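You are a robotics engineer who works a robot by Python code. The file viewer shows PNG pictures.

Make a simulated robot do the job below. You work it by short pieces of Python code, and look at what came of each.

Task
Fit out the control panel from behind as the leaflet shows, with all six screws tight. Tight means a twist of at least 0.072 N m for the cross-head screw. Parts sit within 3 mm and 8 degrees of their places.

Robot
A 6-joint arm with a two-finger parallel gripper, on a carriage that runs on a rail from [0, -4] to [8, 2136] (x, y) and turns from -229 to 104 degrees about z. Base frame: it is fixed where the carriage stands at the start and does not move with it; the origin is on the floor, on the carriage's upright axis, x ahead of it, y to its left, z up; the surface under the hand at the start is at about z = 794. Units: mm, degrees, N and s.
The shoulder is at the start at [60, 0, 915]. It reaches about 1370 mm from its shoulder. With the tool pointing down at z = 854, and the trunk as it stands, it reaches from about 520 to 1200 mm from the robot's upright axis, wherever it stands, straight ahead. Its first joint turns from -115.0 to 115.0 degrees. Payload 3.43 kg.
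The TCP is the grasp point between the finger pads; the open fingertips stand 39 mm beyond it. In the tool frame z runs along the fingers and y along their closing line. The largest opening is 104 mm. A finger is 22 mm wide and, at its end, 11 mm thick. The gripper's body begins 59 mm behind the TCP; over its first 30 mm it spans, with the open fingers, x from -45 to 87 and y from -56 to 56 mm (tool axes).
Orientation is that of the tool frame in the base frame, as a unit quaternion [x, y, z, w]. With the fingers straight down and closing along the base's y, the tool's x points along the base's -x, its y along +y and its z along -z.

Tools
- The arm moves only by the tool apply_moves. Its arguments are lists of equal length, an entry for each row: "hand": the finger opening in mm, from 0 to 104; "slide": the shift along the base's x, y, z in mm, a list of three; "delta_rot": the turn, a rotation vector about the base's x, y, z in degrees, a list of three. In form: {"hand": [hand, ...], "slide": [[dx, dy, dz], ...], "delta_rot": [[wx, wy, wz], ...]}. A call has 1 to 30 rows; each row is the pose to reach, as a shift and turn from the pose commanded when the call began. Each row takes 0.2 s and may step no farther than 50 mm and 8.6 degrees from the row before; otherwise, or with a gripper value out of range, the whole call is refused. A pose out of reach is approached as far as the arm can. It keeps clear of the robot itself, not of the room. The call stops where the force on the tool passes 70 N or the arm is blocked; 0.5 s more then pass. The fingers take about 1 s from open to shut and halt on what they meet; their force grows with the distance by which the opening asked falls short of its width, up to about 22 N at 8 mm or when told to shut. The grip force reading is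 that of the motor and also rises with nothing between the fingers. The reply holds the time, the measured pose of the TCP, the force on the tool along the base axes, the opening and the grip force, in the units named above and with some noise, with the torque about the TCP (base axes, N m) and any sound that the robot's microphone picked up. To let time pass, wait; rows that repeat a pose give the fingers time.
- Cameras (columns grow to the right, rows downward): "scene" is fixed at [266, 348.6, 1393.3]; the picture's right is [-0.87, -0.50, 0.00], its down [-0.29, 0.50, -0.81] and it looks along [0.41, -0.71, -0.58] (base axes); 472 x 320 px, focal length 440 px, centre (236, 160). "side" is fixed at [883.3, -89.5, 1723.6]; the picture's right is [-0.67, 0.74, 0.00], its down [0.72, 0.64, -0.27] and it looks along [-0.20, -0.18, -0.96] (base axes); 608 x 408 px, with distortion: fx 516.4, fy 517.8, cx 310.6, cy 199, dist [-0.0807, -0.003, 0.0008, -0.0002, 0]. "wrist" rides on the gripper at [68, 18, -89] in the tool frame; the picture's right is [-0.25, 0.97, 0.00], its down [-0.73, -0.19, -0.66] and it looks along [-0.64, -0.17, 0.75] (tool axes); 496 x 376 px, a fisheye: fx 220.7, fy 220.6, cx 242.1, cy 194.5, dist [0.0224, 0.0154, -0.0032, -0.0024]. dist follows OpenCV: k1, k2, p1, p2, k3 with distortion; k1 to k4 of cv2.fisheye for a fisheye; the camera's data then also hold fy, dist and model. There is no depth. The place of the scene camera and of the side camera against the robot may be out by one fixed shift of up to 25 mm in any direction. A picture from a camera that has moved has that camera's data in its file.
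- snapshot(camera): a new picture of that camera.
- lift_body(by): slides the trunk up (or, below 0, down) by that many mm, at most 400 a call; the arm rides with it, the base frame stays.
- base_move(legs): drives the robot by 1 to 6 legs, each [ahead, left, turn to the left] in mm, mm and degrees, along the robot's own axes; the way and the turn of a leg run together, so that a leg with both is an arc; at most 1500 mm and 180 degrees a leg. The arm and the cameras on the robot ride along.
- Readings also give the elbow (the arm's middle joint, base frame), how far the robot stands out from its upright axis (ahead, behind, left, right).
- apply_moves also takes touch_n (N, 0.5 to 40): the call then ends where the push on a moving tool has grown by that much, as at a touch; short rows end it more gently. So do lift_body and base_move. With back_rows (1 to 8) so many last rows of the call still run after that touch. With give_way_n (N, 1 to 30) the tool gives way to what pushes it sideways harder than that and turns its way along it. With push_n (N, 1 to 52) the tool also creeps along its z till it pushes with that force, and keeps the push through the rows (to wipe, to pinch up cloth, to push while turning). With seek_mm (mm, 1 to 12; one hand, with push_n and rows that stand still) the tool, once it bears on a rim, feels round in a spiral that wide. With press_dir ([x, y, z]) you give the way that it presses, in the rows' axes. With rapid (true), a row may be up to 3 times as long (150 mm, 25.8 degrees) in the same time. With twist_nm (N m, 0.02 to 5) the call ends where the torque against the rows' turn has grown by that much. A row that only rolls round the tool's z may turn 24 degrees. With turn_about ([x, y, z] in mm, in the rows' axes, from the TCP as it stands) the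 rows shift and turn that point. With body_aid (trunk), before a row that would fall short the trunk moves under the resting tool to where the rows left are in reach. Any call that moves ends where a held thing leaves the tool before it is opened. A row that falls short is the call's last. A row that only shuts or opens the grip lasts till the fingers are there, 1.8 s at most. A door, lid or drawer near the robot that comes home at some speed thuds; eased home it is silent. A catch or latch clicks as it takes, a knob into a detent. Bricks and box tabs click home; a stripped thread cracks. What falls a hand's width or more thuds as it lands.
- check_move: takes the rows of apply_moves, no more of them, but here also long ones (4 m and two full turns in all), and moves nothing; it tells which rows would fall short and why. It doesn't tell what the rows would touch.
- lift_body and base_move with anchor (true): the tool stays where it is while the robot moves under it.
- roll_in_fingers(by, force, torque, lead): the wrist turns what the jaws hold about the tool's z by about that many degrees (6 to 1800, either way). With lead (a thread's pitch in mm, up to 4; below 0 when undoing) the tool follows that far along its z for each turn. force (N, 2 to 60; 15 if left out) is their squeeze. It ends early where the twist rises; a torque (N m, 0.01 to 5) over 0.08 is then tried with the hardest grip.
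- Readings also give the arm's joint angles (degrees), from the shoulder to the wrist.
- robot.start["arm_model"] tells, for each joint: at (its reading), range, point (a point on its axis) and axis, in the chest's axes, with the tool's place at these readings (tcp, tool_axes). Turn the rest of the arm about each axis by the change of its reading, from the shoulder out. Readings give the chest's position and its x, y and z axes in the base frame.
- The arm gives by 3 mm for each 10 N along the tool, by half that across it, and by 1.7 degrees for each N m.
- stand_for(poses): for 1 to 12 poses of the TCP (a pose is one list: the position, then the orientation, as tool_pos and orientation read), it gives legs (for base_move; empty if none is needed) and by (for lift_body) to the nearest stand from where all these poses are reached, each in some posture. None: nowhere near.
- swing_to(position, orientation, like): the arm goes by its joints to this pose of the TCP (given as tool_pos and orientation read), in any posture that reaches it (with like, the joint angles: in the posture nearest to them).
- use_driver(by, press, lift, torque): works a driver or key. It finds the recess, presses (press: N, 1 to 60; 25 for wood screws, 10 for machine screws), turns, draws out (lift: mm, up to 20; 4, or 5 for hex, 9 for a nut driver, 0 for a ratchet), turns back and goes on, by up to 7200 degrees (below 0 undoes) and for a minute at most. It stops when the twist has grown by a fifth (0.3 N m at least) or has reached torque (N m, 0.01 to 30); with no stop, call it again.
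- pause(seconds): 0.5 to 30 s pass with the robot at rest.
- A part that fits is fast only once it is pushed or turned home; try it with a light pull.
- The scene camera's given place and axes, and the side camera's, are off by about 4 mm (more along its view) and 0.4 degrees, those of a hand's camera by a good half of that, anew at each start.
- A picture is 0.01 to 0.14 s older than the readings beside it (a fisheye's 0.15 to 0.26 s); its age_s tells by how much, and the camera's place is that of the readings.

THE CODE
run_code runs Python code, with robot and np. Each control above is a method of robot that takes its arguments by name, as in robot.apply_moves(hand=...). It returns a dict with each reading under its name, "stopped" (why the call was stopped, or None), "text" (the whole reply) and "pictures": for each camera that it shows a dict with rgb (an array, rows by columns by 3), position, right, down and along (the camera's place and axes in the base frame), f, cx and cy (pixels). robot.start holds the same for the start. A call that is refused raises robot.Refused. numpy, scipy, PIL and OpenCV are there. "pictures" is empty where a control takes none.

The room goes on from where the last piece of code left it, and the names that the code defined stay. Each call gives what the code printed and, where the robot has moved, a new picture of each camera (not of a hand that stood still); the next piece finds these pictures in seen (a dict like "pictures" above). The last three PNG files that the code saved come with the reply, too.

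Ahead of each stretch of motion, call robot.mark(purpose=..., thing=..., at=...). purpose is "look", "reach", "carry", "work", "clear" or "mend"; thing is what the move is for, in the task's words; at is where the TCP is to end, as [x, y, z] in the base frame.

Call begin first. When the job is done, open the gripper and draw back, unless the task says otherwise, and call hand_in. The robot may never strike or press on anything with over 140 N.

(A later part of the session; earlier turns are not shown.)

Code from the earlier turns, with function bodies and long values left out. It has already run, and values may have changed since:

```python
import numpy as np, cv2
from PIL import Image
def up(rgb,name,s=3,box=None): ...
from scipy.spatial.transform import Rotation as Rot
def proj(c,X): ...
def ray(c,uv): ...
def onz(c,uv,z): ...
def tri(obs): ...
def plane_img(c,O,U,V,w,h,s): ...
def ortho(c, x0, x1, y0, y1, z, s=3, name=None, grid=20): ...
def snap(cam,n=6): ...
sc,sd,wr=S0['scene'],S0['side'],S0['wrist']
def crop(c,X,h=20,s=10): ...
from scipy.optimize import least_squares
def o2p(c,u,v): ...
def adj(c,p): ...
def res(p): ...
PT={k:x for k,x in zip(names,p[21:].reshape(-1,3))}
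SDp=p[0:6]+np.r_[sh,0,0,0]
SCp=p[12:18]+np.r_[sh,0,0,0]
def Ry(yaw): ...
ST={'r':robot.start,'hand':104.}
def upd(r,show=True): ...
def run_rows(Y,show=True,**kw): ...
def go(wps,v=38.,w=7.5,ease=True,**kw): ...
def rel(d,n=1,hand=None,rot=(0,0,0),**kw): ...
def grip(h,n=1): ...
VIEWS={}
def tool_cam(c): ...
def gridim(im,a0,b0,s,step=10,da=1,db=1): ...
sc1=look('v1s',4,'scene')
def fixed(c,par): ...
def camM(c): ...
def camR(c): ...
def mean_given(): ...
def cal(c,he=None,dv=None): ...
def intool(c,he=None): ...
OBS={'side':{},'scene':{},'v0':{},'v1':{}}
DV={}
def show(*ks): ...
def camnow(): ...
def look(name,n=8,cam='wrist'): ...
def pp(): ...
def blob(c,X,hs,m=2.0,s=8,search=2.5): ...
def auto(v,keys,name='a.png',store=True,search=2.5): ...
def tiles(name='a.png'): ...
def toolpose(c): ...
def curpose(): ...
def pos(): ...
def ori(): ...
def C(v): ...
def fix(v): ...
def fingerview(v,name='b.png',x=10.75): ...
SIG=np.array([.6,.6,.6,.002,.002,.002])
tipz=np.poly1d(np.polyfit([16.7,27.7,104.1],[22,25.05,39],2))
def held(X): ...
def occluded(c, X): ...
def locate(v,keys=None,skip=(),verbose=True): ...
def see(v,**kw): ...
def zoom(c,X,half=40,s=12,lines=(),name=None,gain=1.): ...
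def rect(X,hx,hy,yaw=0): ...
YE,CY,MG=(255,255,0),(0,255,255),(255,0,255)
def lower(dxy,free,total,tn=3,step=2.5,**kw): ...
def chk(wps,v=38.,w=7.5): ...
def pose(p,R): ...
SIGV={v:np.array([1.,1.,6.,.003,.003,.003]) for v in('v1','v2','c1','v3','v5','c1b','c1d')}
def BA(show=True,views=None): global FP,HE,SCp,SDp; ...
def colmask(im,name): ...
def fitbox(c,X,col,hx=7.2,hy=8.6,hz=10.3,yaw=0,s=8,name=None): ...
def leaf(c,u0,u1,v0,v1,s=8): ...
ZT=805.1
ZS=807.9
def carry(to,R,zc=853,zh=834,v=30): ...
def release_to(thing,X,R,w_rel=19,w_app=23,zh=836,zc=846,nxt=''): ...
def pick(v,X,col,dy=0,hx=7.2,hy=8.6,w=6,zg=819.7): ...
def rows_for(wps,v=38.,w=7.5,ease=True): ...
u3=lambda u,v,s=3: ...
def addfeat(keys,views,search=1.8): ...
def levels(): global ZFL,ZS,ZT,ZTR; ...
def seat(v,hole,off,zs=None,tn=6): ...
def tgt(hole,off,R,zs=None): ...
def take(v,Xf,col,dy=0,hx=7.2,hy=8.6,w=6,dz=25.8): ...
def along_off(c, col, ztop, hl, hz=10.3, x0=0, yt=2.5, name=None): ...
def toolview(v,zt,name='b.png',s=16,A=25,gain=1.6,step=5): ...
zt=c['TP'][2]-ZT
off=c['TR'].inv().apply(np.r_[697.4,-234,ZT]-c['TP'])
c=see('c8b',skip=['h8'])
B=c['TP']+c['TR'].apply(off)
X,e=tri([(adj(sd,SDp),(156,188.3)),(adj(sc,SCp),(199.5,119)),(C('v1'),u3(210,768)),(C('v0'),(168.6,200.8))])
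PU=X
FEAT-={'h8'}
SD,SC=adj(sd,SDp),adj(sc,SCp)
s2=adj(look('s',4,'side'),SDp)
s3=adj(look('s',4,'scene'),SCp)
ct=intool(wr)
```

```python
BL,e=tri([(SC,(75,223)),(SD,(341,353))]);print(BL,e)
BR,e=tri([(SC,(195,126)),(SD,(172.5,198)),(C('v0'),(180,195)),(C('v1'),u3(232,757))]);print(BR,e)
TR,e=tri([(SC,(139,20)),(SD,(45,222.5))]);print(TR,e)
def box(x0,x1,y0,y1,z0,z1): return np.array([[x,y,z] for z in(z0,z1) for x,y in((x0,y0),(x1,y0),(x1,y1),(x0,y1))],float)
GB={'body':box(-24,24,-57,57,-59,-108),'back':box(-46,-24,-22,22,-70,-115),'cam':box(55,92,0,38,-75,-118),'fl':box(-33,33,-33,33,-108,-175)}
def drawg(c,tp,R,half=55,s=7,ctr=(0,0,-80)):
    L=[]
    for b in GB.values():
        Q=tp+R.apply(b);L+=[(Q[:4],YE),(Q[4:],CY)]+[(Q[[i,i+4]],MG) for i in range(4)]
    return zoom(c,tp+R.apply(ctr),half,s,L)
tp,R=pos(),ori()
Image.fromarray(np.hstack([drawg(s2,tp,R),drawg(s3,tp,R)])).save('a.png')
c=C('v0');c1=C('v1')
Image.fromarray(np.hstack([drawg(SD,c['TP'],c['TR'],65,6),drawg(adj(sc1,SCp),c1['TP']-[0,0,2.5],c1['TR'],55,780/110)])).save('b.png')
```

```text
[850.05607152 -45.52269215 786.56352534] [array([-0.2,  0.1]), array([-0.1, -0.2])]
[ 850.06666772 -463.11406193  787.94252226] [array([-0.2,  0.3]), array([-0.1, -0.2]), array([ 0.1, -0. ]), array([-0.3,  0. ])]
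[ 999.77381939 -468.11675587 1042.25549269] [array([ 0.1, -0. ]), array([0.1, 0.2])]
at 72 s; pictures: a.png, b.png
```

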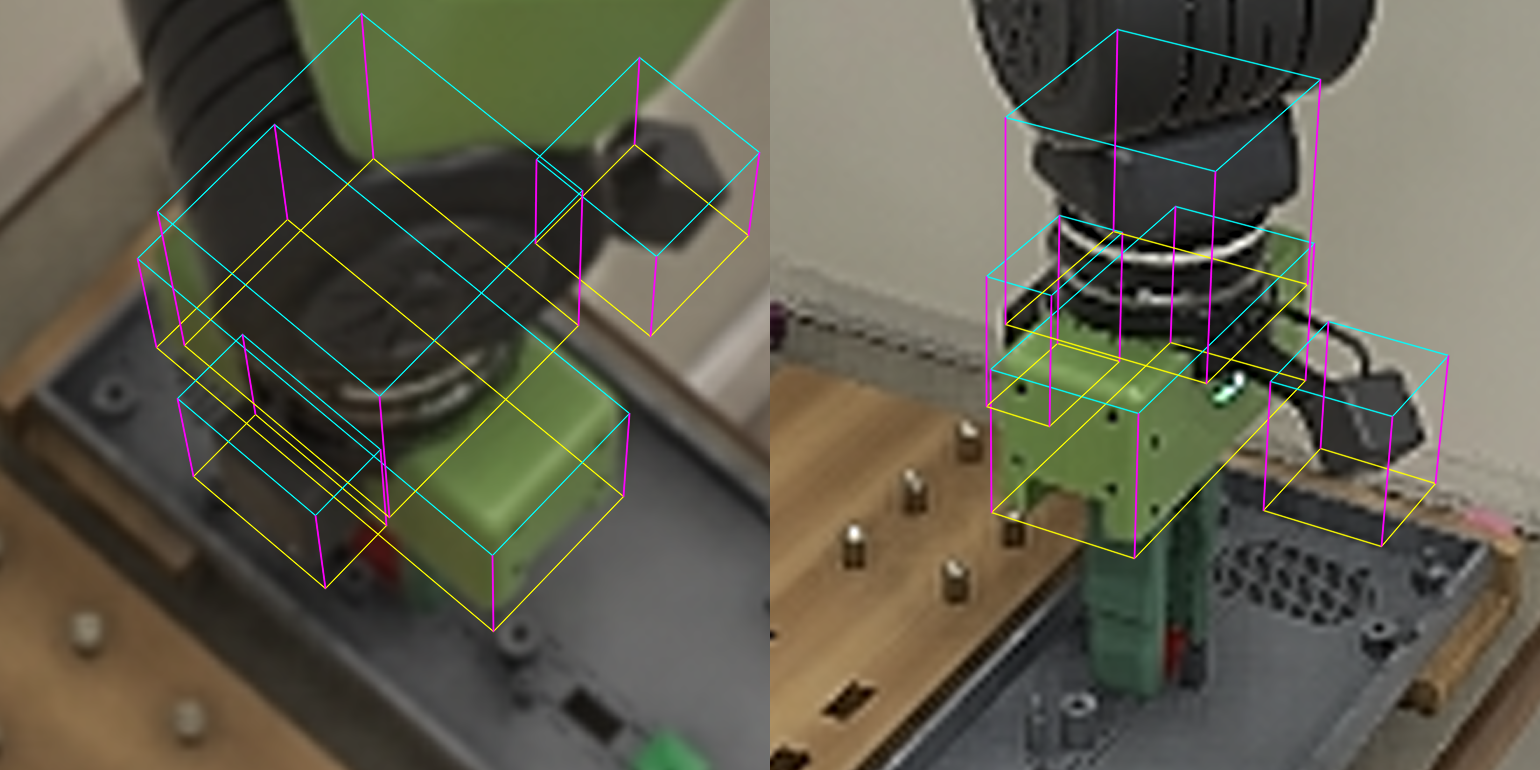

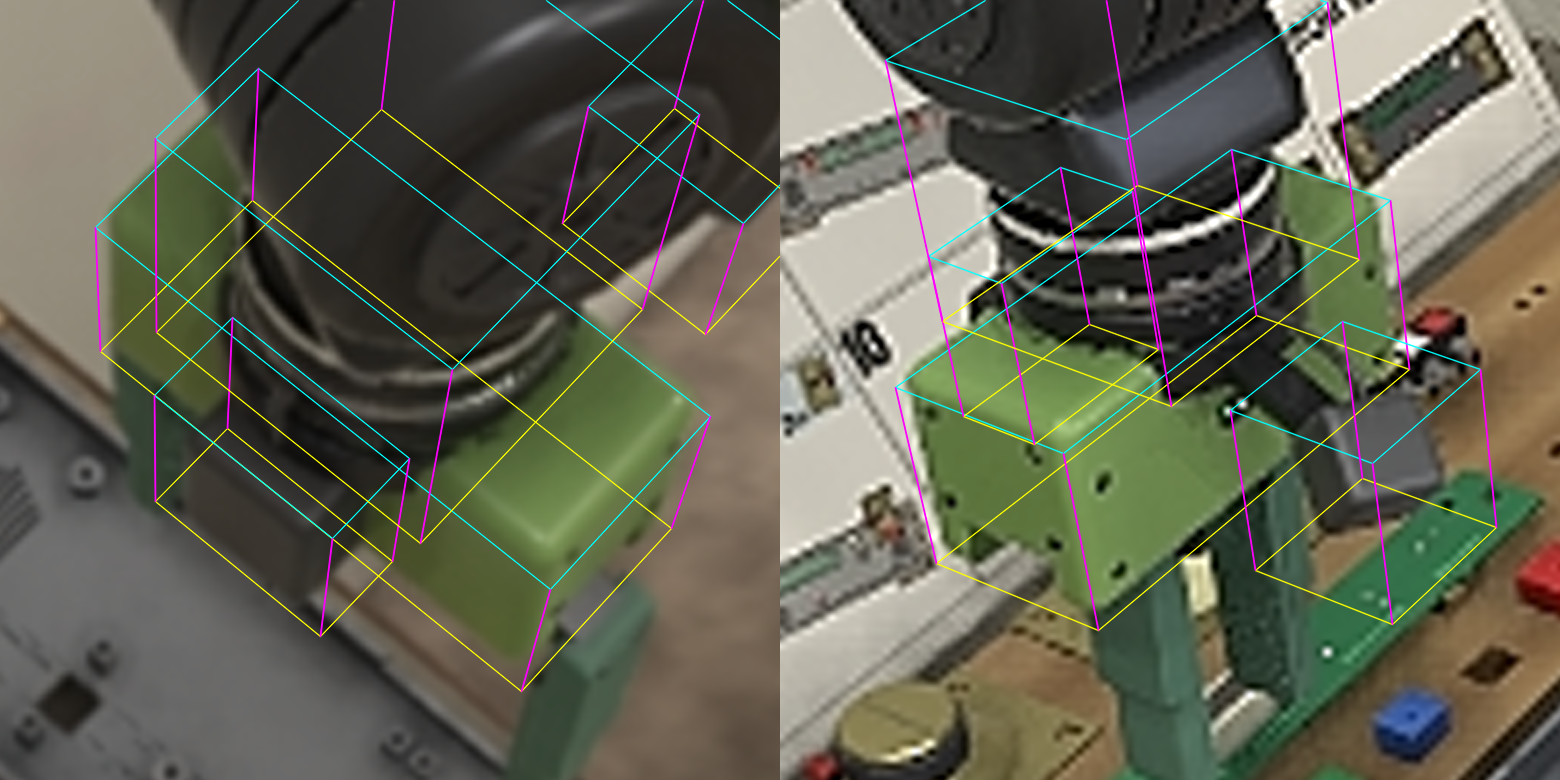

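```python
GB={'body':box(-23,23,-56.5,56.5,-59,-112),'back':box(-45,-23,-22,22,-70,-115),'cam':box(57,90,2,36,-80,-118),'br':box(23,70,0,25,-100,-130)}
def samp(b,n=7):
    lo,hi=b.min(0),b.max(0);g=np.stack(np.meshgrid(*[np.linspace(lo[i],hi[i],n) for i in range(3)]),-1).reshape(-1,3);return g
GP=np.vstack([samp(b) for b in GB.values()]+[np.array([[35*np.cos(a),35*np.sin(a),z] for a in np.arange(0,6.28,.4) for z in(-112,-140,-170)])])
LV=np.array([149.7,0,254.5]);LH=np.linalg.norm(LV);LV/=LH
def dleaf(Q):
    d=Q-[850,0,787];t=np.clip(d@LV,0,LH);y=np.clip(Q[:,1],-468,-45);N=np.array([850,0,787])+t[:,None]*LV;N[:,1]=y
    s=np.linalg.norm(Q-N,axis=1);inside=(Q[:,1]>-468)&(Q[:,1]<-45)&(d@np.array([LV[2],0,-LV[0]])>0);return np.where(inside,-s,s)
def clear(tp,R,w=30):
    Q=np.vstack([GP,samp(box(-11,11,-w/2-15,w/2+15,-59,0),4),samp(box(-11,11,-w/2-11,w/2+11,0,tipz(w)),3)]);Q=tp+R.apply(Q);Wc=(tp+R.apply([0,0,-214.5]))[None]
    return min(Q[:,1].min(),Wc[0,1]-68)+536,min(dleaf(Q).min(),dleaf(Wc)[0]-68),(tp+R.apply(GP))[:,2].min()
def Rg(yaw,pitch=0,roll=0): # pitch>0: the hand leans toward its camera side; roll>0: toward tool +y
    return Ry(yaw)*Rot.from_euler('y',-pitch,degrees=True)*Rot.from_euler('x',roll,degrees=True)
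print(Rg(0,20).apply([0,0,-1]),Rg(0,0,20).apply([0,0,-1]))
tipP=np.array([858.4,-498.7,793])
for yaw in(-55,125,35,-145):
    out=[]
    for pt in range(-45,46,5):
        for ro in(-25,-20,-15,-10,-5,0,5,10,15,20,25):
            R=Rg(yaw,pt,ro);tp=tipP-R.apply([0,0,22.5]);a,b,z=clear(tp,R,28);out.append((abs(ro),-min(a,b),pt,ro,a,b,z))
    for r_ in(0,5,10,15,20,25):
        o=sorted([x for x in out if x[0]==r_])[0];print(yaw,'pitch',o[2],'roll',o[3],np.round(o[4:],1))
for pt in(15,20,25,30,35,40):
    R=Rg(-55,pt);print(pt,np.round(clear(tipP-R.apply([0,0,22.5]),R,28),1))
```

```text
[-0.34202014  0.          0.93969262] [0.         0.34202014 0.93969262]
-55 pitch 15 roll 0 [  4.   -1.7 865.8]
-55 pitch 15 roll -5 [ -1.1   3.9 860.7]
-55 pitch 20 roll -10 [-7.000e-01  1.000e+00  8.513e+02]
-55 pitch 30 roll -15 [  3.8   2.1 834.2]
-55 pitch 40 roll -20 [  6.6   4.2 809.5]
-55 pitch 45 roll -25 [  3.8   4.2 795.6]
125 pitch -30 roll 0 [ -5.2  -7.3 850.6]
125 pitch -35 roll 5 [ -2.3  -4.5 841.1]
125 pitch -40 roll 10 [ 1.000e-01 -2.200e+00  8.309e+02]
125 pitch -45 roll 15 [2.000e+00 7.000e-01 8.203e+02]
125 pitch -45 roll 20 [ -5.7   3.9 817.2]
125 pitch -45 roll 25 [-13.4   4.2 812.1]
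35 pitch -10 roll 0 [-13.9  -4.6 869.3]
35 pitch -10 roll 5 [ -7.4  -4.1 864.1]
35 pitch -10 roll 10 [-7.000e-01 -3.400e+00  8.584e+02]
35 pitch -5 roll 15 [  1.4   3.2 854.9]
35 pitch 0 roll 20 [  3.5   2.9 850.3]
35 pitch -10 roll 25 [ 12.4   2.6 838.2]
-145 pitch 0 roll 0 [-30.7 -28.  874.5]
-145 pitch 0 roll -5 [-16.2 -25.2 869.3]
-145 pitch -5 roll -10 [-14.3 -11.5 861.2]
-145 pitch -5 roll -15 [ -7.9  -6.2 854.9]
-145 pitch -5 roll -20 [ -1.3  -1.4 848. ]
-145 pitch -5 roll -25 [  5.5   2.5 840.8]
15 [  4.   -1.7 865.8]
20 [ 10.   -6.9 858.5]
25 [ 13.9  -7.1 847.9]
30 [ 14.1  -7.3 836.8]
35 [ 14.3  -7.7 825.3]
40 [ 14.7  -8.6 813.7]
at 72 s; pictures: none, as the robot has not moved
```

```python
for yaw in(-55,-50,-45,-40,-35,-30,-25,-20,-10,0):
    s=''
    for ro in(0,-5,-10):
        out=[]
        for pt in range(10,46,5):
            R=Rg(yaw,pt,ro);tp=tipP-R.apply([0,0,22.5]);a,b,z=clear(tp,R,28);out.append((-min(a,b),pt,a,b,z))
        o=min(out);s+=' | roll %d pitch %d wall %.1f leaf %.1f z %.0f'%(ro,*o[1:])
    print(yaw,s)
print()
for yaw in(35,45,55,65,75,90,-90,-100,-115,-125,-135,-145):
    out=[]
    for ro in range(-35,36,5):
        for pt in range(-40,41,5):
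            R=Rg(yaw,pt,ro);tp=tipP-R.apply([0,0,22.5]);a,b,z=clear(tp,R,20);out.append((-min(a,b,9)+abs(ro)*.05,ro,pt,a,b,z))
    print(yaw,np.round(min(out)[1:],1))
```

```text
-55  | roll 0 pitch 15 wall 4.0 leaf -1.7 z 866 | roll -5 pitch 15 wall -1.1 leaf 3.9 z 861 | roll -10 pitch 20 wall -0.7 leaf 1.0 z 851
-50  | roll 0 pitch 20 wall 5.8 leaf -4.5 z 859 | roll -5 pitch 25 wall 5.3 leaf -1.5 z 848 | roll -10 pitch 30 wall 4.2 leaf 1.5 z 836
-45  | roll 0 pitch 25 wall 7.0 leaf -2.0 z 848 | roll -5 pitch 30 wall 5.4 leaf 1.0 z 837 | roll -10 pitch 40 wall 7.5 leaf 2.5 z 813
-40  | roll 0 pitch 25 wall 2.8 leaf 0.6 z 848 | roll -5 pitch 40 wall 8.9 leaf 1.6 z 814 | roll -10 pitch 45 wall 5.4 leaf 4.3 z 801
-35  | roll 0 pitch 35 wall 7.0 leaf 1.0 z 825 | roll -5 pitch 45 wall 7.0 leaf 3.4 z 802 | roll -10 pitch 45 wall -0.6 leaf 2.6 z 801
-30  | roll 0 pitch 45 wall 9.1 leaf 2.1 z 802 | roll -5 pitch 45 wall 1.2 leaf 2.6 z 802 | roll -10 pitch 45 wall -6.4 leaf 2.0 z 801
-25  | roll 0 pitch 45 wall 3.6 leaf 2.8 z 802 | roll -5 pitch 45 wall -4.2 leaf 2.0 z 802 | roll -10 pitch 45 wall -11.8 leaf 3.5 z 801
-20  | roll 0 pitch 45 wall -1.6 leaf 2.1 z 802 | roll -5 pitch 45 wall -9.4 leaf 3.4 z 802 | roll -10 pitch 45 wall -16.8 leaf 5.5 z 801
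-10  | roll 0 pitch 45 wall -11.2 leaf 5.1 z 802 | roll -5 pitch 45 wall -22.1 leaf 6.7 z 802 | roll -10 pitch 45 wall -42.6 leaf 5.7 z 801
0  | roll 0 pitch 10 wall -30.7 leaf 2.7 z 869 | roll -5 pitch 10 wall -51.4 leaf 5.2 z 864 | roll -10 pitch 10 wall -71.9 leaf 6.4 z 858

35 [ 20.   -5.    8.3   5.  848. ]
45 [ 20.  -10.   12.5   7.1 845.4]
55 [ 30.  -15.   15.1  10.2 827.9]
65 [ 30.  -20.   10.2   9.4 824.9]
75 [ 35.  -30.   15.4   8.3 811.3]
90 [ 25.  -35.    8.1   6.  820.8]
-90 [-15.   15.   15.5   9.6 849. ]
-100 [-20.   10.   11.7  14.4 845.4]
-115 [-20.    5.    8.8  11.5 848. ]
-125 [-25.    0.    8.8  11.1 843. ]
-135 [-30.   -5.    9.2   7.1 833.2]
-145 [-30.  -10.    7.8   5.  830.7]
at 72 s; pictures: none, as the robot has not moved
```

```python
for ro in(15,20,25,30,35):
    out=[]
    for yaw in (35,38,41):
      for pt in range(-20,11,2):
        for sx in(-4,0,4):
            R=Rg(yaw,pt,ro);tp=tipP-R.apply([sx,0,21.5]);a,b,z=clear(tp,R,21);out.append((-min(a,b),yaw,pt,sx,a,b,z))
    print(ro,[np.round(min([o for o in out if o[1]==y])[1:],1).tolist() for y in(35,38,41)])
def clearpath(Y,w=None):
    p0,r0=pos(),ori();o=[]
    for y in Y:o.append(clear(p0+y[:3],Rot.from_rotvec(y[3:6],degrees=True)*r0,y[6]))
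    o=np.array(o);print('min wall %.1f leaf %.1f bodyz %.0f'%tuple(o.min(0)));return o
```

```text
15 [[35.0, -4.0, 4.0, 2.5, 3.4, 854.1], [38.0, -4.0, 4.0, 3.0, 3.0, 854.1], [41.0, -8.0, 0.0, 5.3, 3.7, 852.3]]
20 [[35.0, -8.0, -4.0, 8.6, 7.3, 846.1], [38.0, -8.0, -4.0, 8.8, 8.6, 846.1], [41.0, -8.0, -4.0, 9.1, 9.5, 846.1]]
25 [[35.0, 0.0, -4.0, 7.7, 7.7, 842.1], [38.0, -2.0, -4.0, 9.2, 8.5, 841.4], [41.0, -4.0, -4.0, 11.1, 9.3, 840.6]]
30 [[35.0, -10.0, -4.0, 13.8, 7.7, 830.5], [38.0, -12.0, -4.0, 14.1, 8.5, 829.6], [41.0, -14.0, -4.0, 14.5, 9.3, 828.6]]
35 [[35.0, -6.0, -4.0, 14.2, 7.8, 824.4], [38.0, -10.0, -4.0, 14.7, 8.7, 822.7], [41.0, -14.0, -4.0, 15.4, 9.6, 820.9]]
at 72 s; pictures: none, as the robot has not moved
```

```python
ST['r'].pop('fix',None)
p0=pos();robot.mark(purpose='clear',thing='red button',at=list(p0+[0,0,25]));grip(25)
RP=Rg(35,-6,22);TP_=tipP-RP.apply([-3,0,21.5]);print(TP_)
p0=pos()
W_=[(p0+[0,0,20],None,25),(p0+[30,-10,48],Rg(5,0,3),24),([790,-455,872],Rg(30,-5,19),22),(TP_+[-8,6,32],RP,21)]
Y=rows_for(W_,v=34);clearpath(Y);chk(W_,v=34)
robot.mark(purpose='reach',thing='purple button',at=list(TP_))
run_rows(Y)
c=see('v11');up(c['rgb'],'a.png',3);zoom(c,PU,35,14,name='b.png',gain=1.6);
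```

```text
t 72.6 pos [619.8, -366.6, 823.9] ypr [-0.23  0.11  0.  ] F [-0.2, 0.6, -0.1] M [0.01, 0.01, 0.0] w 25.2 gf 0.1 stop: None
    {'mean force': [-0.17, 0.44, 0.15], "joints allow a turn about the tool's z of": [200.0, -140.0]}
[ 853.04327913 -492.61864682  813.13883524]
min wall 16.0 leaf 18.9 bodyz 876
every row is in reach
t 75.5 pos [844.0, -485.8, 841.9] ypr [ 34.51  -7.89 -21.65] F [0.0, 0.5, -0.6] M [0.01, -0.01, 0.02] w 21.3 gf 0.1 stop: None
    {"joints allow a turn about the tool's z of": [200.0, -140.0]}
too few ['t3']
at 76 s; pictures: scene, wrist, side, a.png, b.png
```

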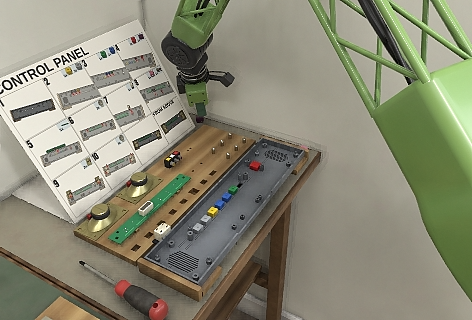

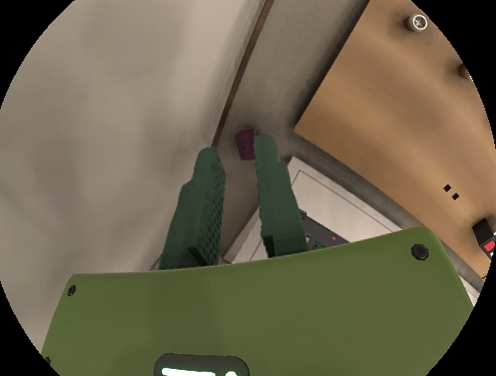

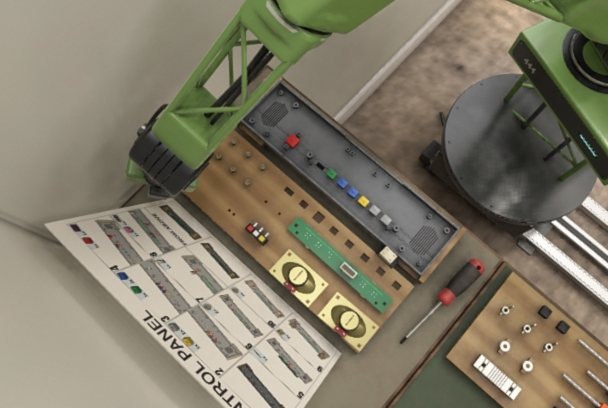

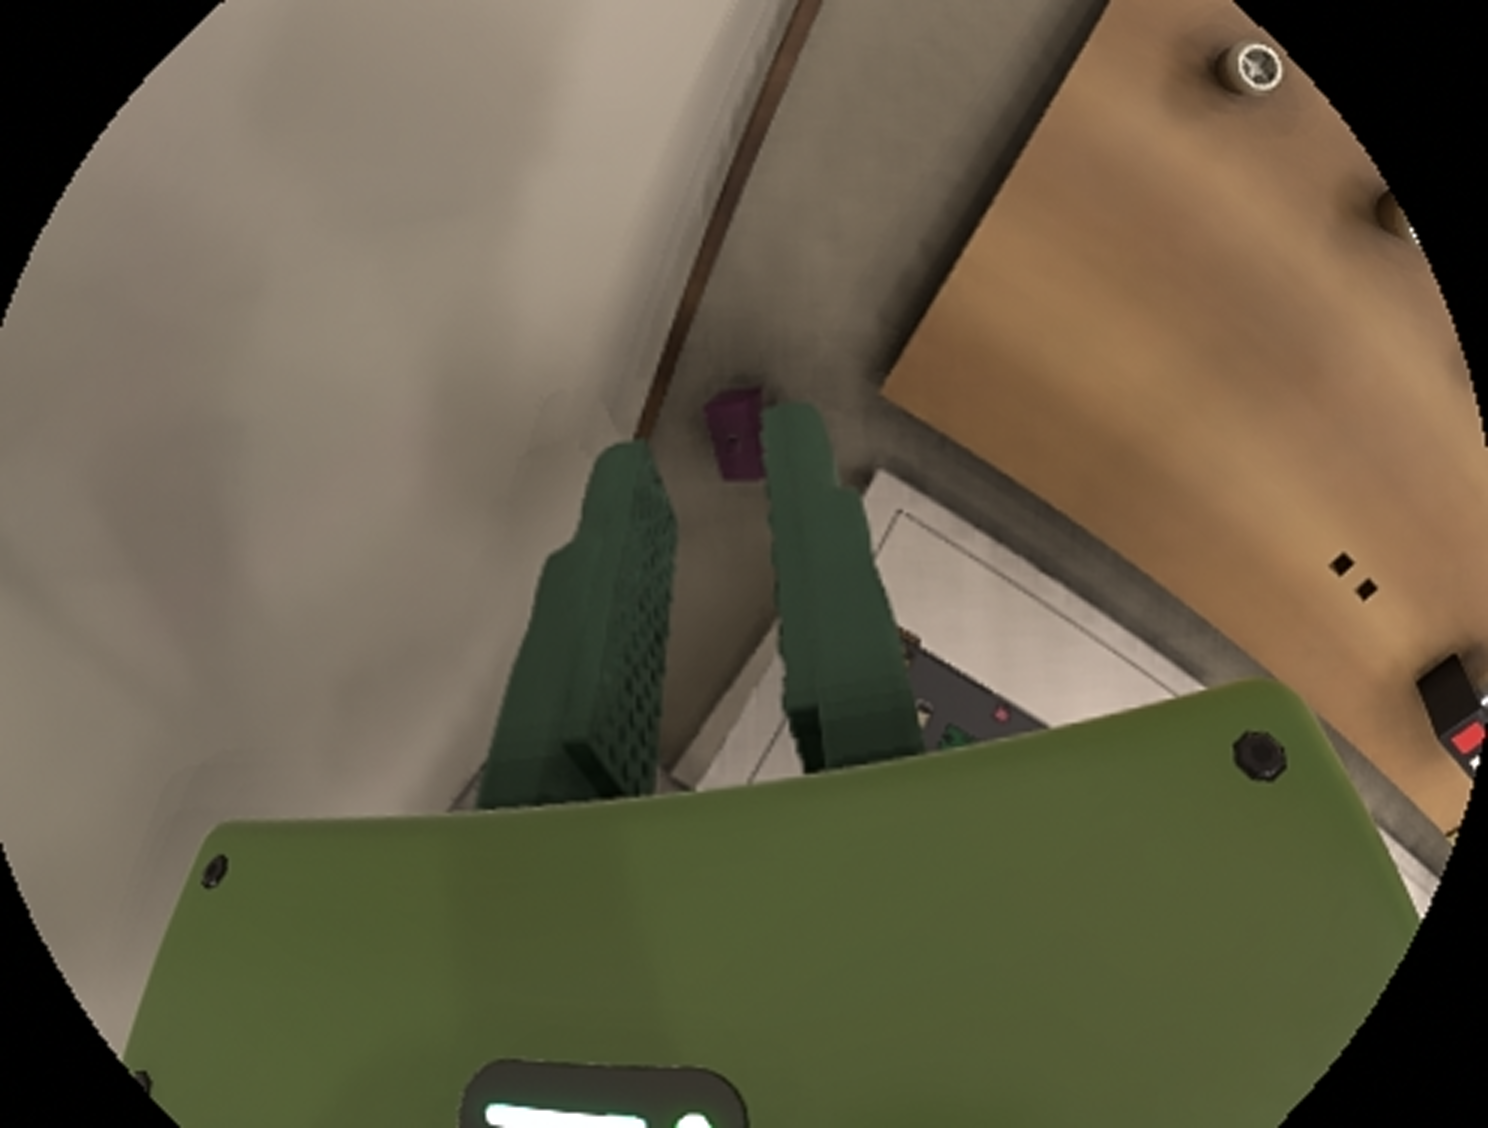

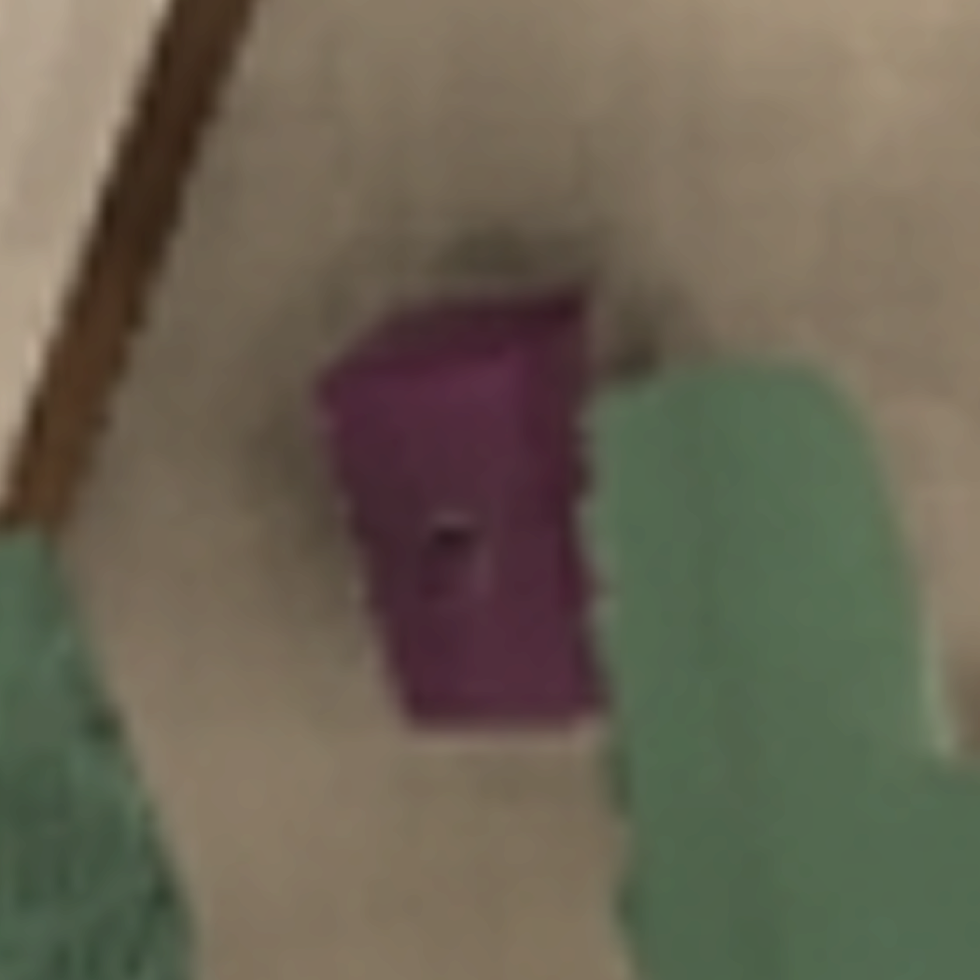

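```python
show('scr6','trayc','t3','t4','tabc')
c=C('v11')
for k,uv in {'t3':u3(1366,589),'t4':u3(1341,564),'trayc':u3(881,393),'scr6':u3(1259,66)}.items():print(k,np.round(onz(c,uv,PT[k][2] if k!='trayc' else ZTR)-PT[k],1))
Image.fromarray(np.hstack([ortho(cc,815,885,-530,-460,797.5,7.5,None,10) for cc in(c,SD,C('v0'))])).save('a.png')
Image.fromarray(np.hstack([ortho(cc,815,885,-530,-460,ZTR,7.5,None,10) for cc in(c,SD,C('v0'))])).save('b.png')
Image.fromarray(np.hstack([ortho(cc,815,885,-530,-460,783,7.5,None,10) for cc in(c,SD,SC)])).save('c.png')
```

```text
scr6 [ 736.7 -448.7  808.6]; trayc [ 829.8 -474.7  795.5]; t3 [ 796.5 -353.6  795.2]; t4 [ 796.8 -364.6  794.8]; tabc [ 525.4 -524.3  782.8]; 
t3 [-0.3 -1.9  0. ]
t4 [-0.4 -1.5  0. ]
trayc [-1.6  0.8 -0.2]
scr6 [ 0.5 -2.   0. ]
at 76 s; pictures: a.png, b.png, c.png
```

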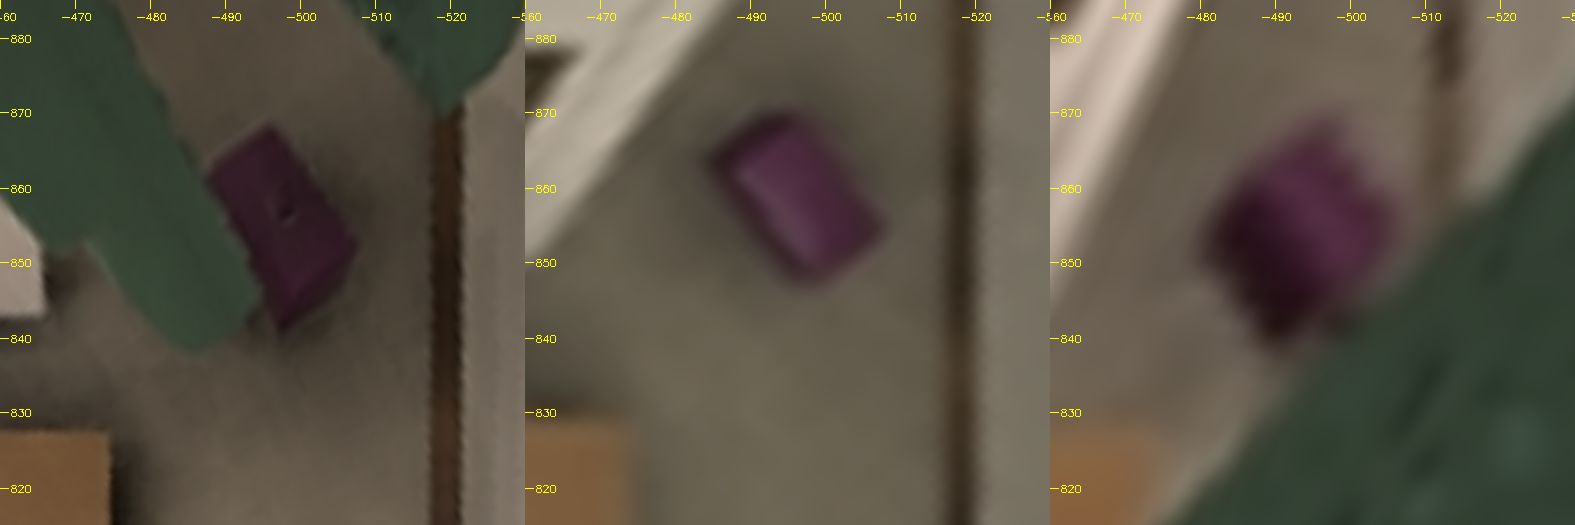

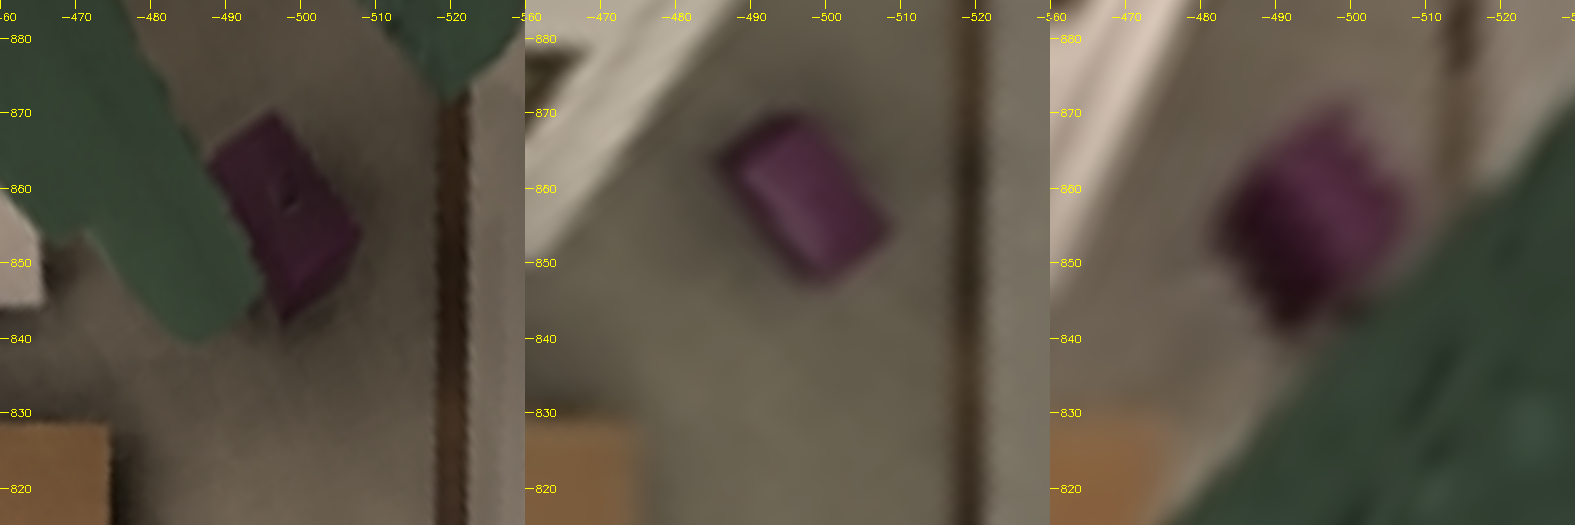

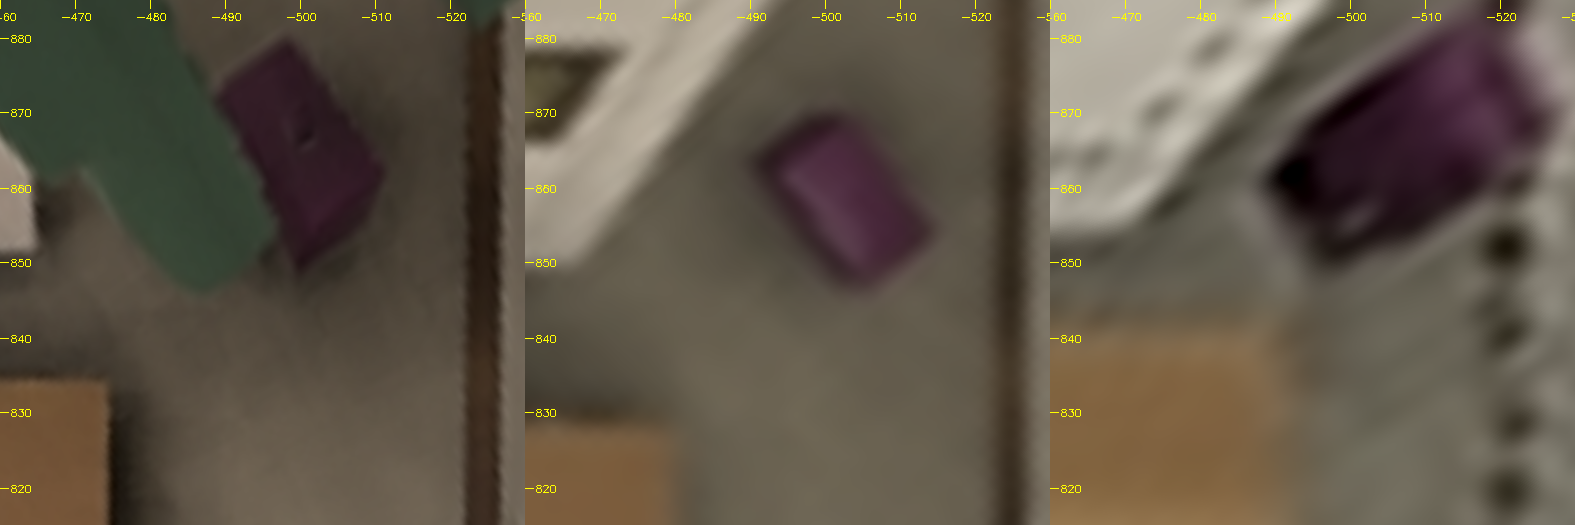

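```python
c=C('v11')
def op(cc,u,v,z=795.3,x1=885,y1=-460,s=7.5,off=0): return proj(cc,[x1-v/s,y1-(u-off)/s,z])
OBS['v11']={'t3':u3(1366,589),'t4':u3(1341,564),'trayc':u3(881,393),'scr6':u3(1259,66),'BR':u3(879,468),'pA':op(c,273,110),'pB':op(c,364,234)}
PT['BR']=BR;PT['pA']=np.array([870,-496.5,795.5]);PT['pB']=np.array([854,-508.5,795.5])
OBS['side'].update({'BR':np.array([172.5,198]),'pA':op(SD,798,112,off=525),'pB':op(SD,893,229,off=525),'trayc':op(SD,636,422,off=525)})
OBS['scene']['BR']=np.array([195,126.]);OBS['v0']['BR']=np.array([180,195.]);OBS['v1']['BR']=u3(232,757)
OBS['v0']['pA']=op(C('v0'),1347,103,off=1050)
SIGV['v11']=np.array([1.2,1.2,1.5,.003,.003,.003])
BA(False);levels();fix('v11');show('pA','pB','BR','trayc','scr6');print(np.round(DV['v11'],3))
c=C('v11');print({k:np.round(proj(c,PT[k])-uv,1) for k,uv in OBS['v11'].items()})
ztop=(PT['pA'][2]+PT['pB'][2])/2
X=np.array([858.5,-498.3,ztop])
Xf,yw,o=fitbox(c,X,'purple',5.6,10,10.3,yaw=37-90,name='a.png')
ortho(c,840,875,-515,-480,ztop,24,'b.png',5);
```

```text
cam in tool [ 65.7   19.34 -89.31] rot [ 0.12 -0.21  0.14] FP [ 0.93 70.47 24.96 10.73]
pose [ 844.62 -485.62  844.71] [ 34.53  -7.99 -21.6 ]
pA [ 868.8 -496.   799.2]; pB [ 854.5 -508.7  796.4]; BR [ 851.  -464.7  786.4]; trayc [ 828.6 -473.9  796.4]; scr6 [ 736.6 -450.   807.3]; 
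[ 1.180e-01 -2.700e-02  1.675e+00 -0.000e+00 -1.000e-03  1.000e-03]
{'t3': array([0., 0.]), 't4': array([ 0., -0.]), 'trayc': array([-0.,  0.]), 'scr6': array([0., 0.]), 'BR': array([0. , 0.1]), 'pA': array([-0., -0.]), 'pB': array([-0., -0.])}
purple [ 859.23 -498.57  -62.12]
at 76 s; pictures: a.png, b.png
```

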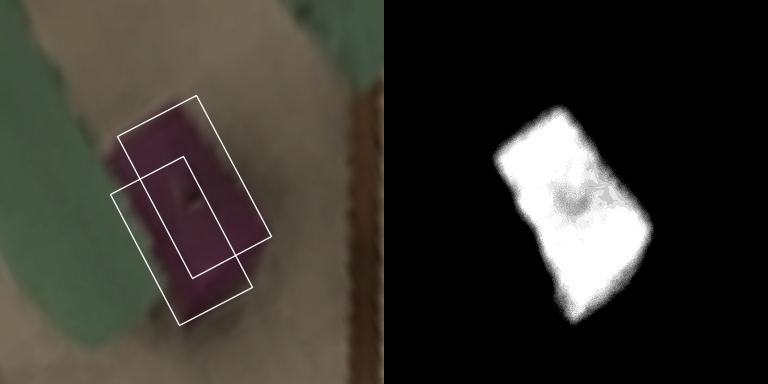

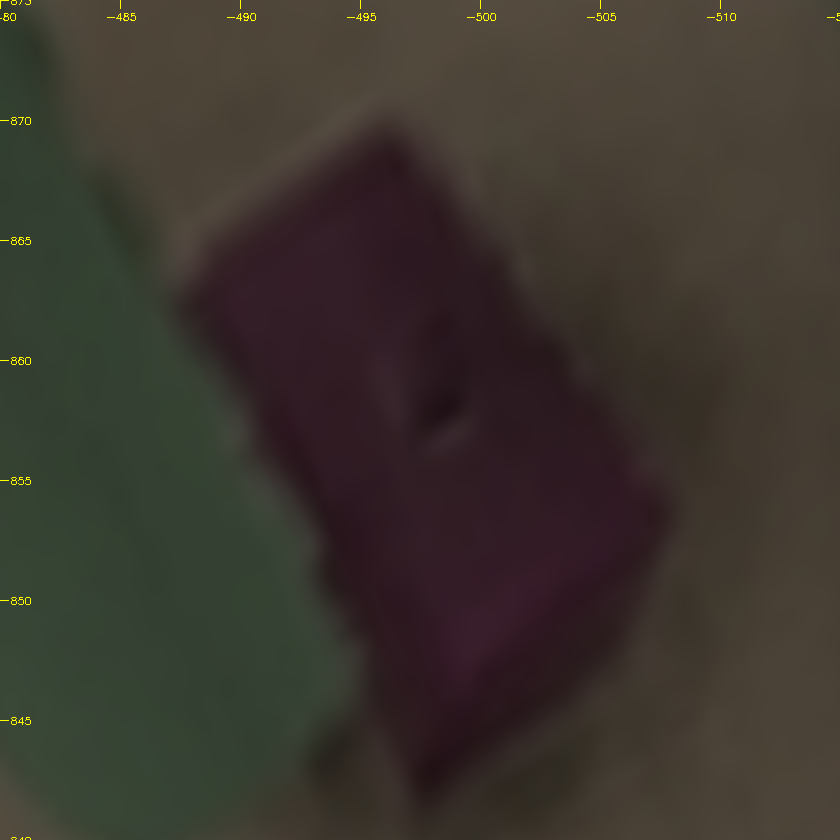

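```python
RP=Rg(36,-6,22);sdir=np.array([np.cos(np.radians(126)),np.sin(np.radians(126)),0])
tipP=np.array([858.5,-497.8,793.2])-0.2*sdir
TP_=tipP-RP.apply([-2.5,0,tipz(13.3)]);print(TP_,np.round(clear(TP_,RP,20),1))
go([(TP_+[0,0,19],RP,20),(TP_+[0,0,13],None,20)],v=10,touch_n=4)
c=look('v12');c=C('v12');pp()
P_=np.array(rect([858.5,-497.8,797.8],10.2,5.6,36));Pb=P_-[0,0,10.3]
zoom(c,[858.5,-497.8,793],35,14,[(P_,YE),(Pb,CY)],name='a.png',gain=2.2)
up(c['rgb'],'b.png',3)
```

```text
[ 853.62810038 -491.86107187  812.82942286] [ 10.9   6.5 843.8]
t 77.2 pos [853.5, -493.7, 825.0] ypr [ 35.4   -8.36 -21.37] F [-0.3, -0.6, 0.1] M [0.01, 0.0, 0.02] w 19.8 gf 0.0 stop: None
    {"joints allow a turn about the tool's z of": [200.0, -140.0]}
pose [ 852.54 -493.56  824.83] [ 35.37  -8.29 -21.4 ]
at 77 s; pictures: scene, wrist, side, a.png, b.png
```

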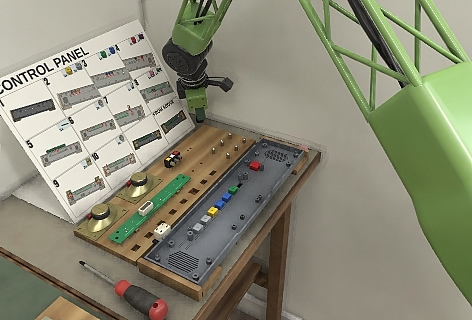

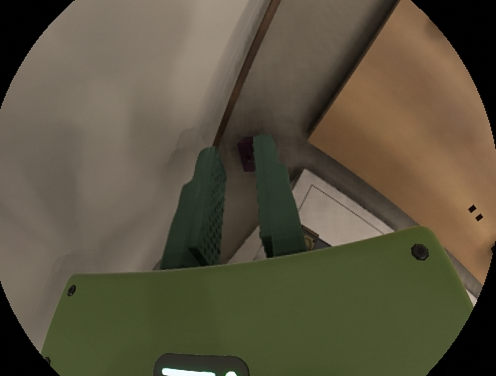

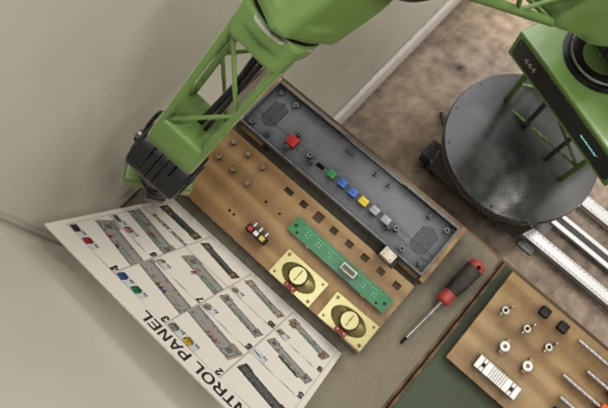

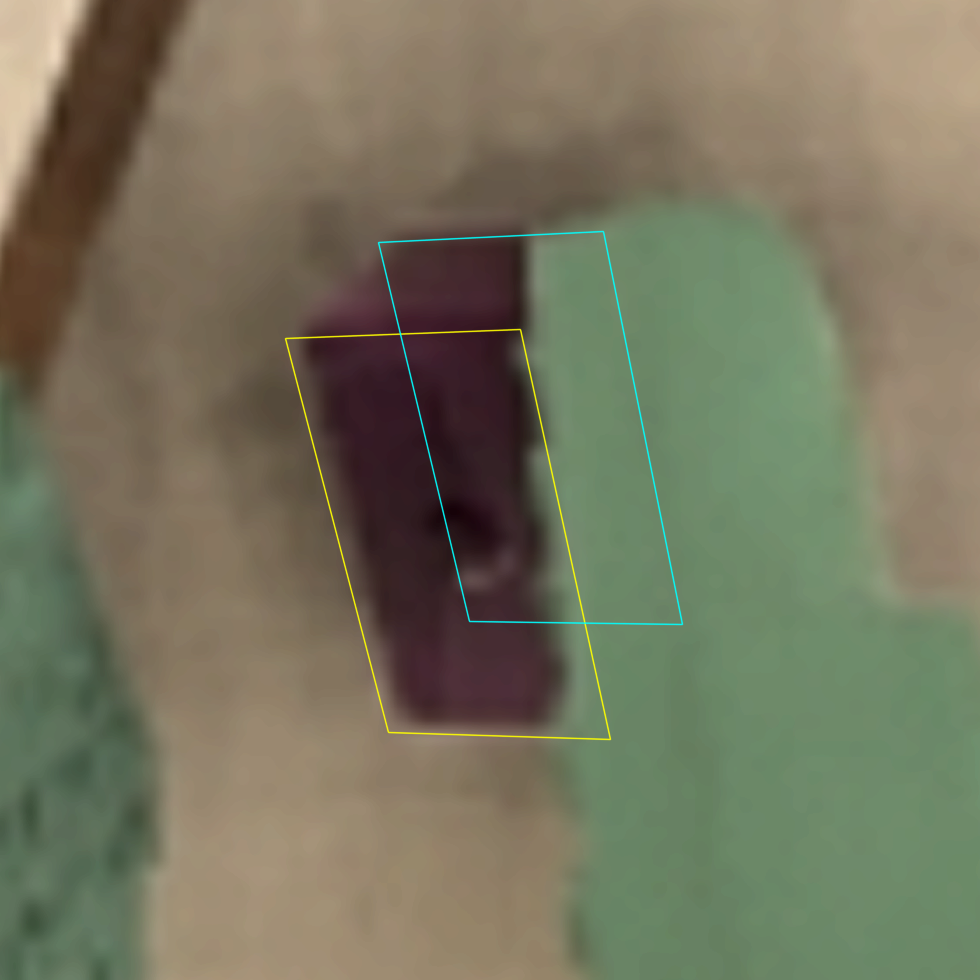

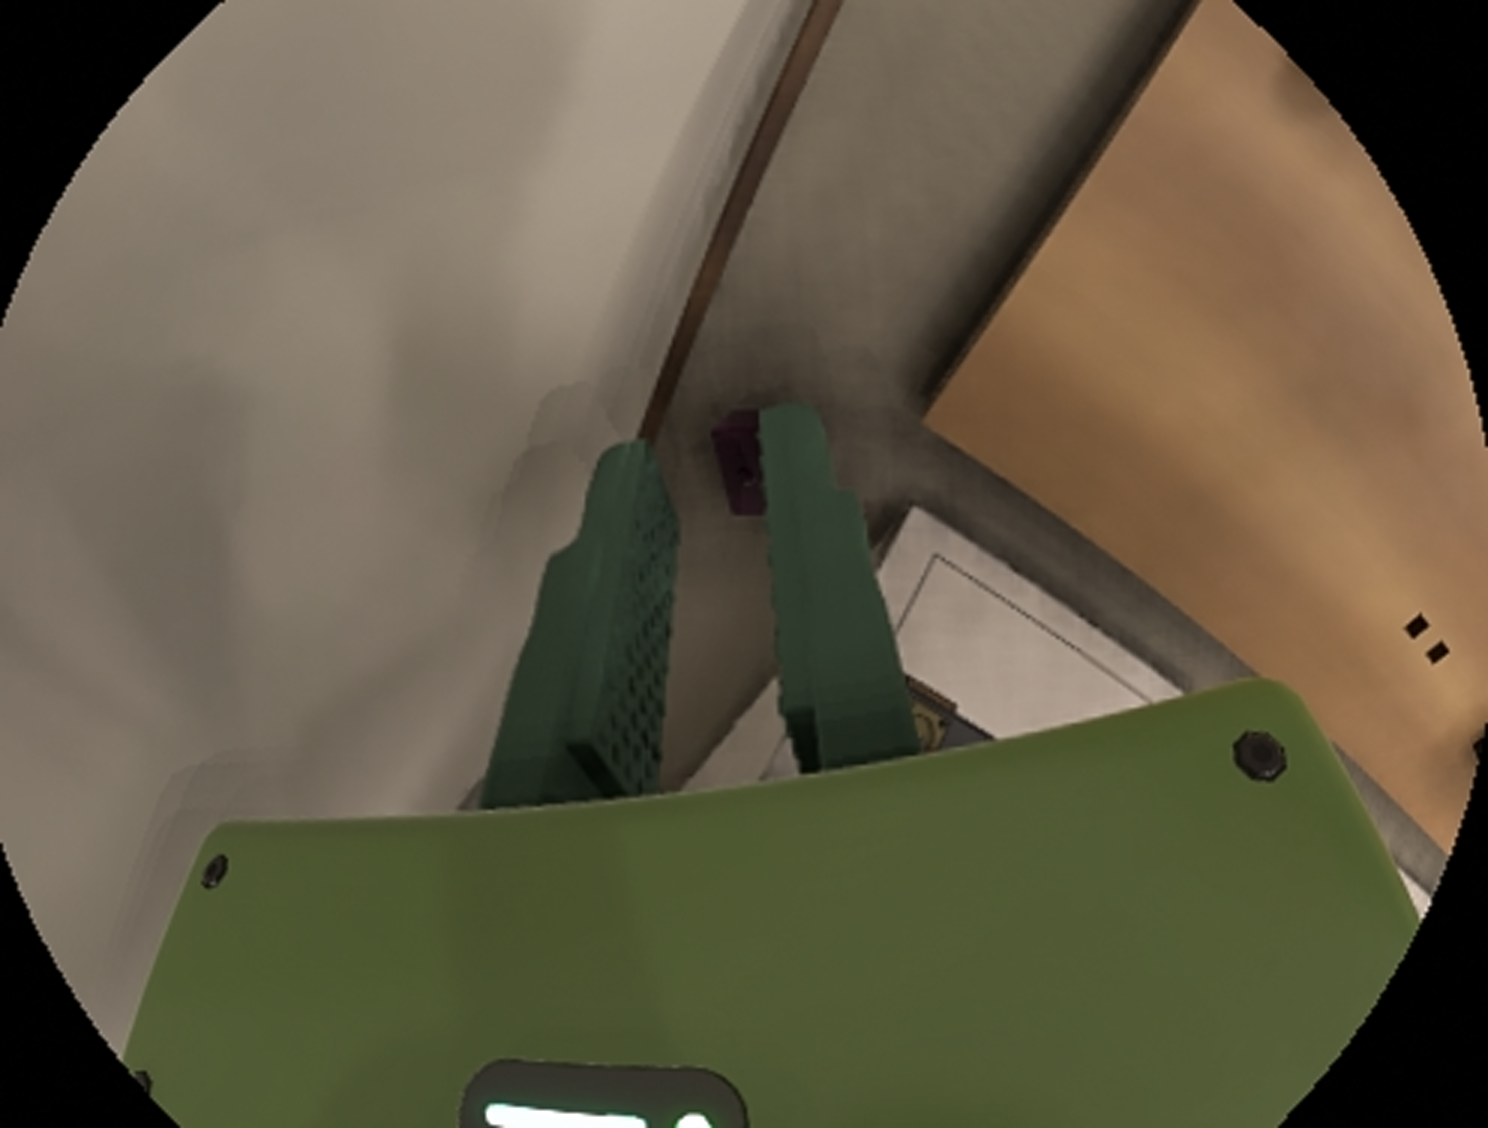

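```python
def resect(v,O,sig=None):
    sig=SIG*2 if sig is None else sig
    ks=list(O);X=np.array([PT[k] for k in ks]);UV=np.array([O[k] for k in ks])
    s=least_squares(lambda x:np.r_[((proj(cal(VIEWS[v],dv=x),X)-UV)/0.3).ravel(),x/sig],np.zeros(6),loss='soft_l1',x_scale=sig);DV[v]=s.x;OBS[v]=O
    print(np.round(s.x,3),np.round(proj(C(v),X)-UV,1).tolist());fix(v)
u0=proj(c,[858.5,-497.8,793])-35
resect('v12',{'t3':u3(1437,653),'t4':u3(1417,626),'trayc':u3(921,418),'BR':u3(915,504),'pB':u0+np.array([302,332])/14,'pA':u0+np.array([413,724])/14})
c=C('v12')
zoom(c,[858.5,-497.8,793],35,14,[(P_,YE),(Pb,CY)],name='a.png',gain=2.2);
```

```text
[ 1.246e+00 -3.910e-01 -3.070e-01 -6.000e-03 -3.000e-03 -1.000e-03] [[0.3, -0.3], [-0.3, -0.0], [0.8, 1.4], [-0.8, 0.2], [0.1, -0.7], [-0.3, -0.0]]
pose [ 853.79 -493.95  824.52] [ 35.26  -8.46 -21.78]
at 77 s; pictures: a.png
```

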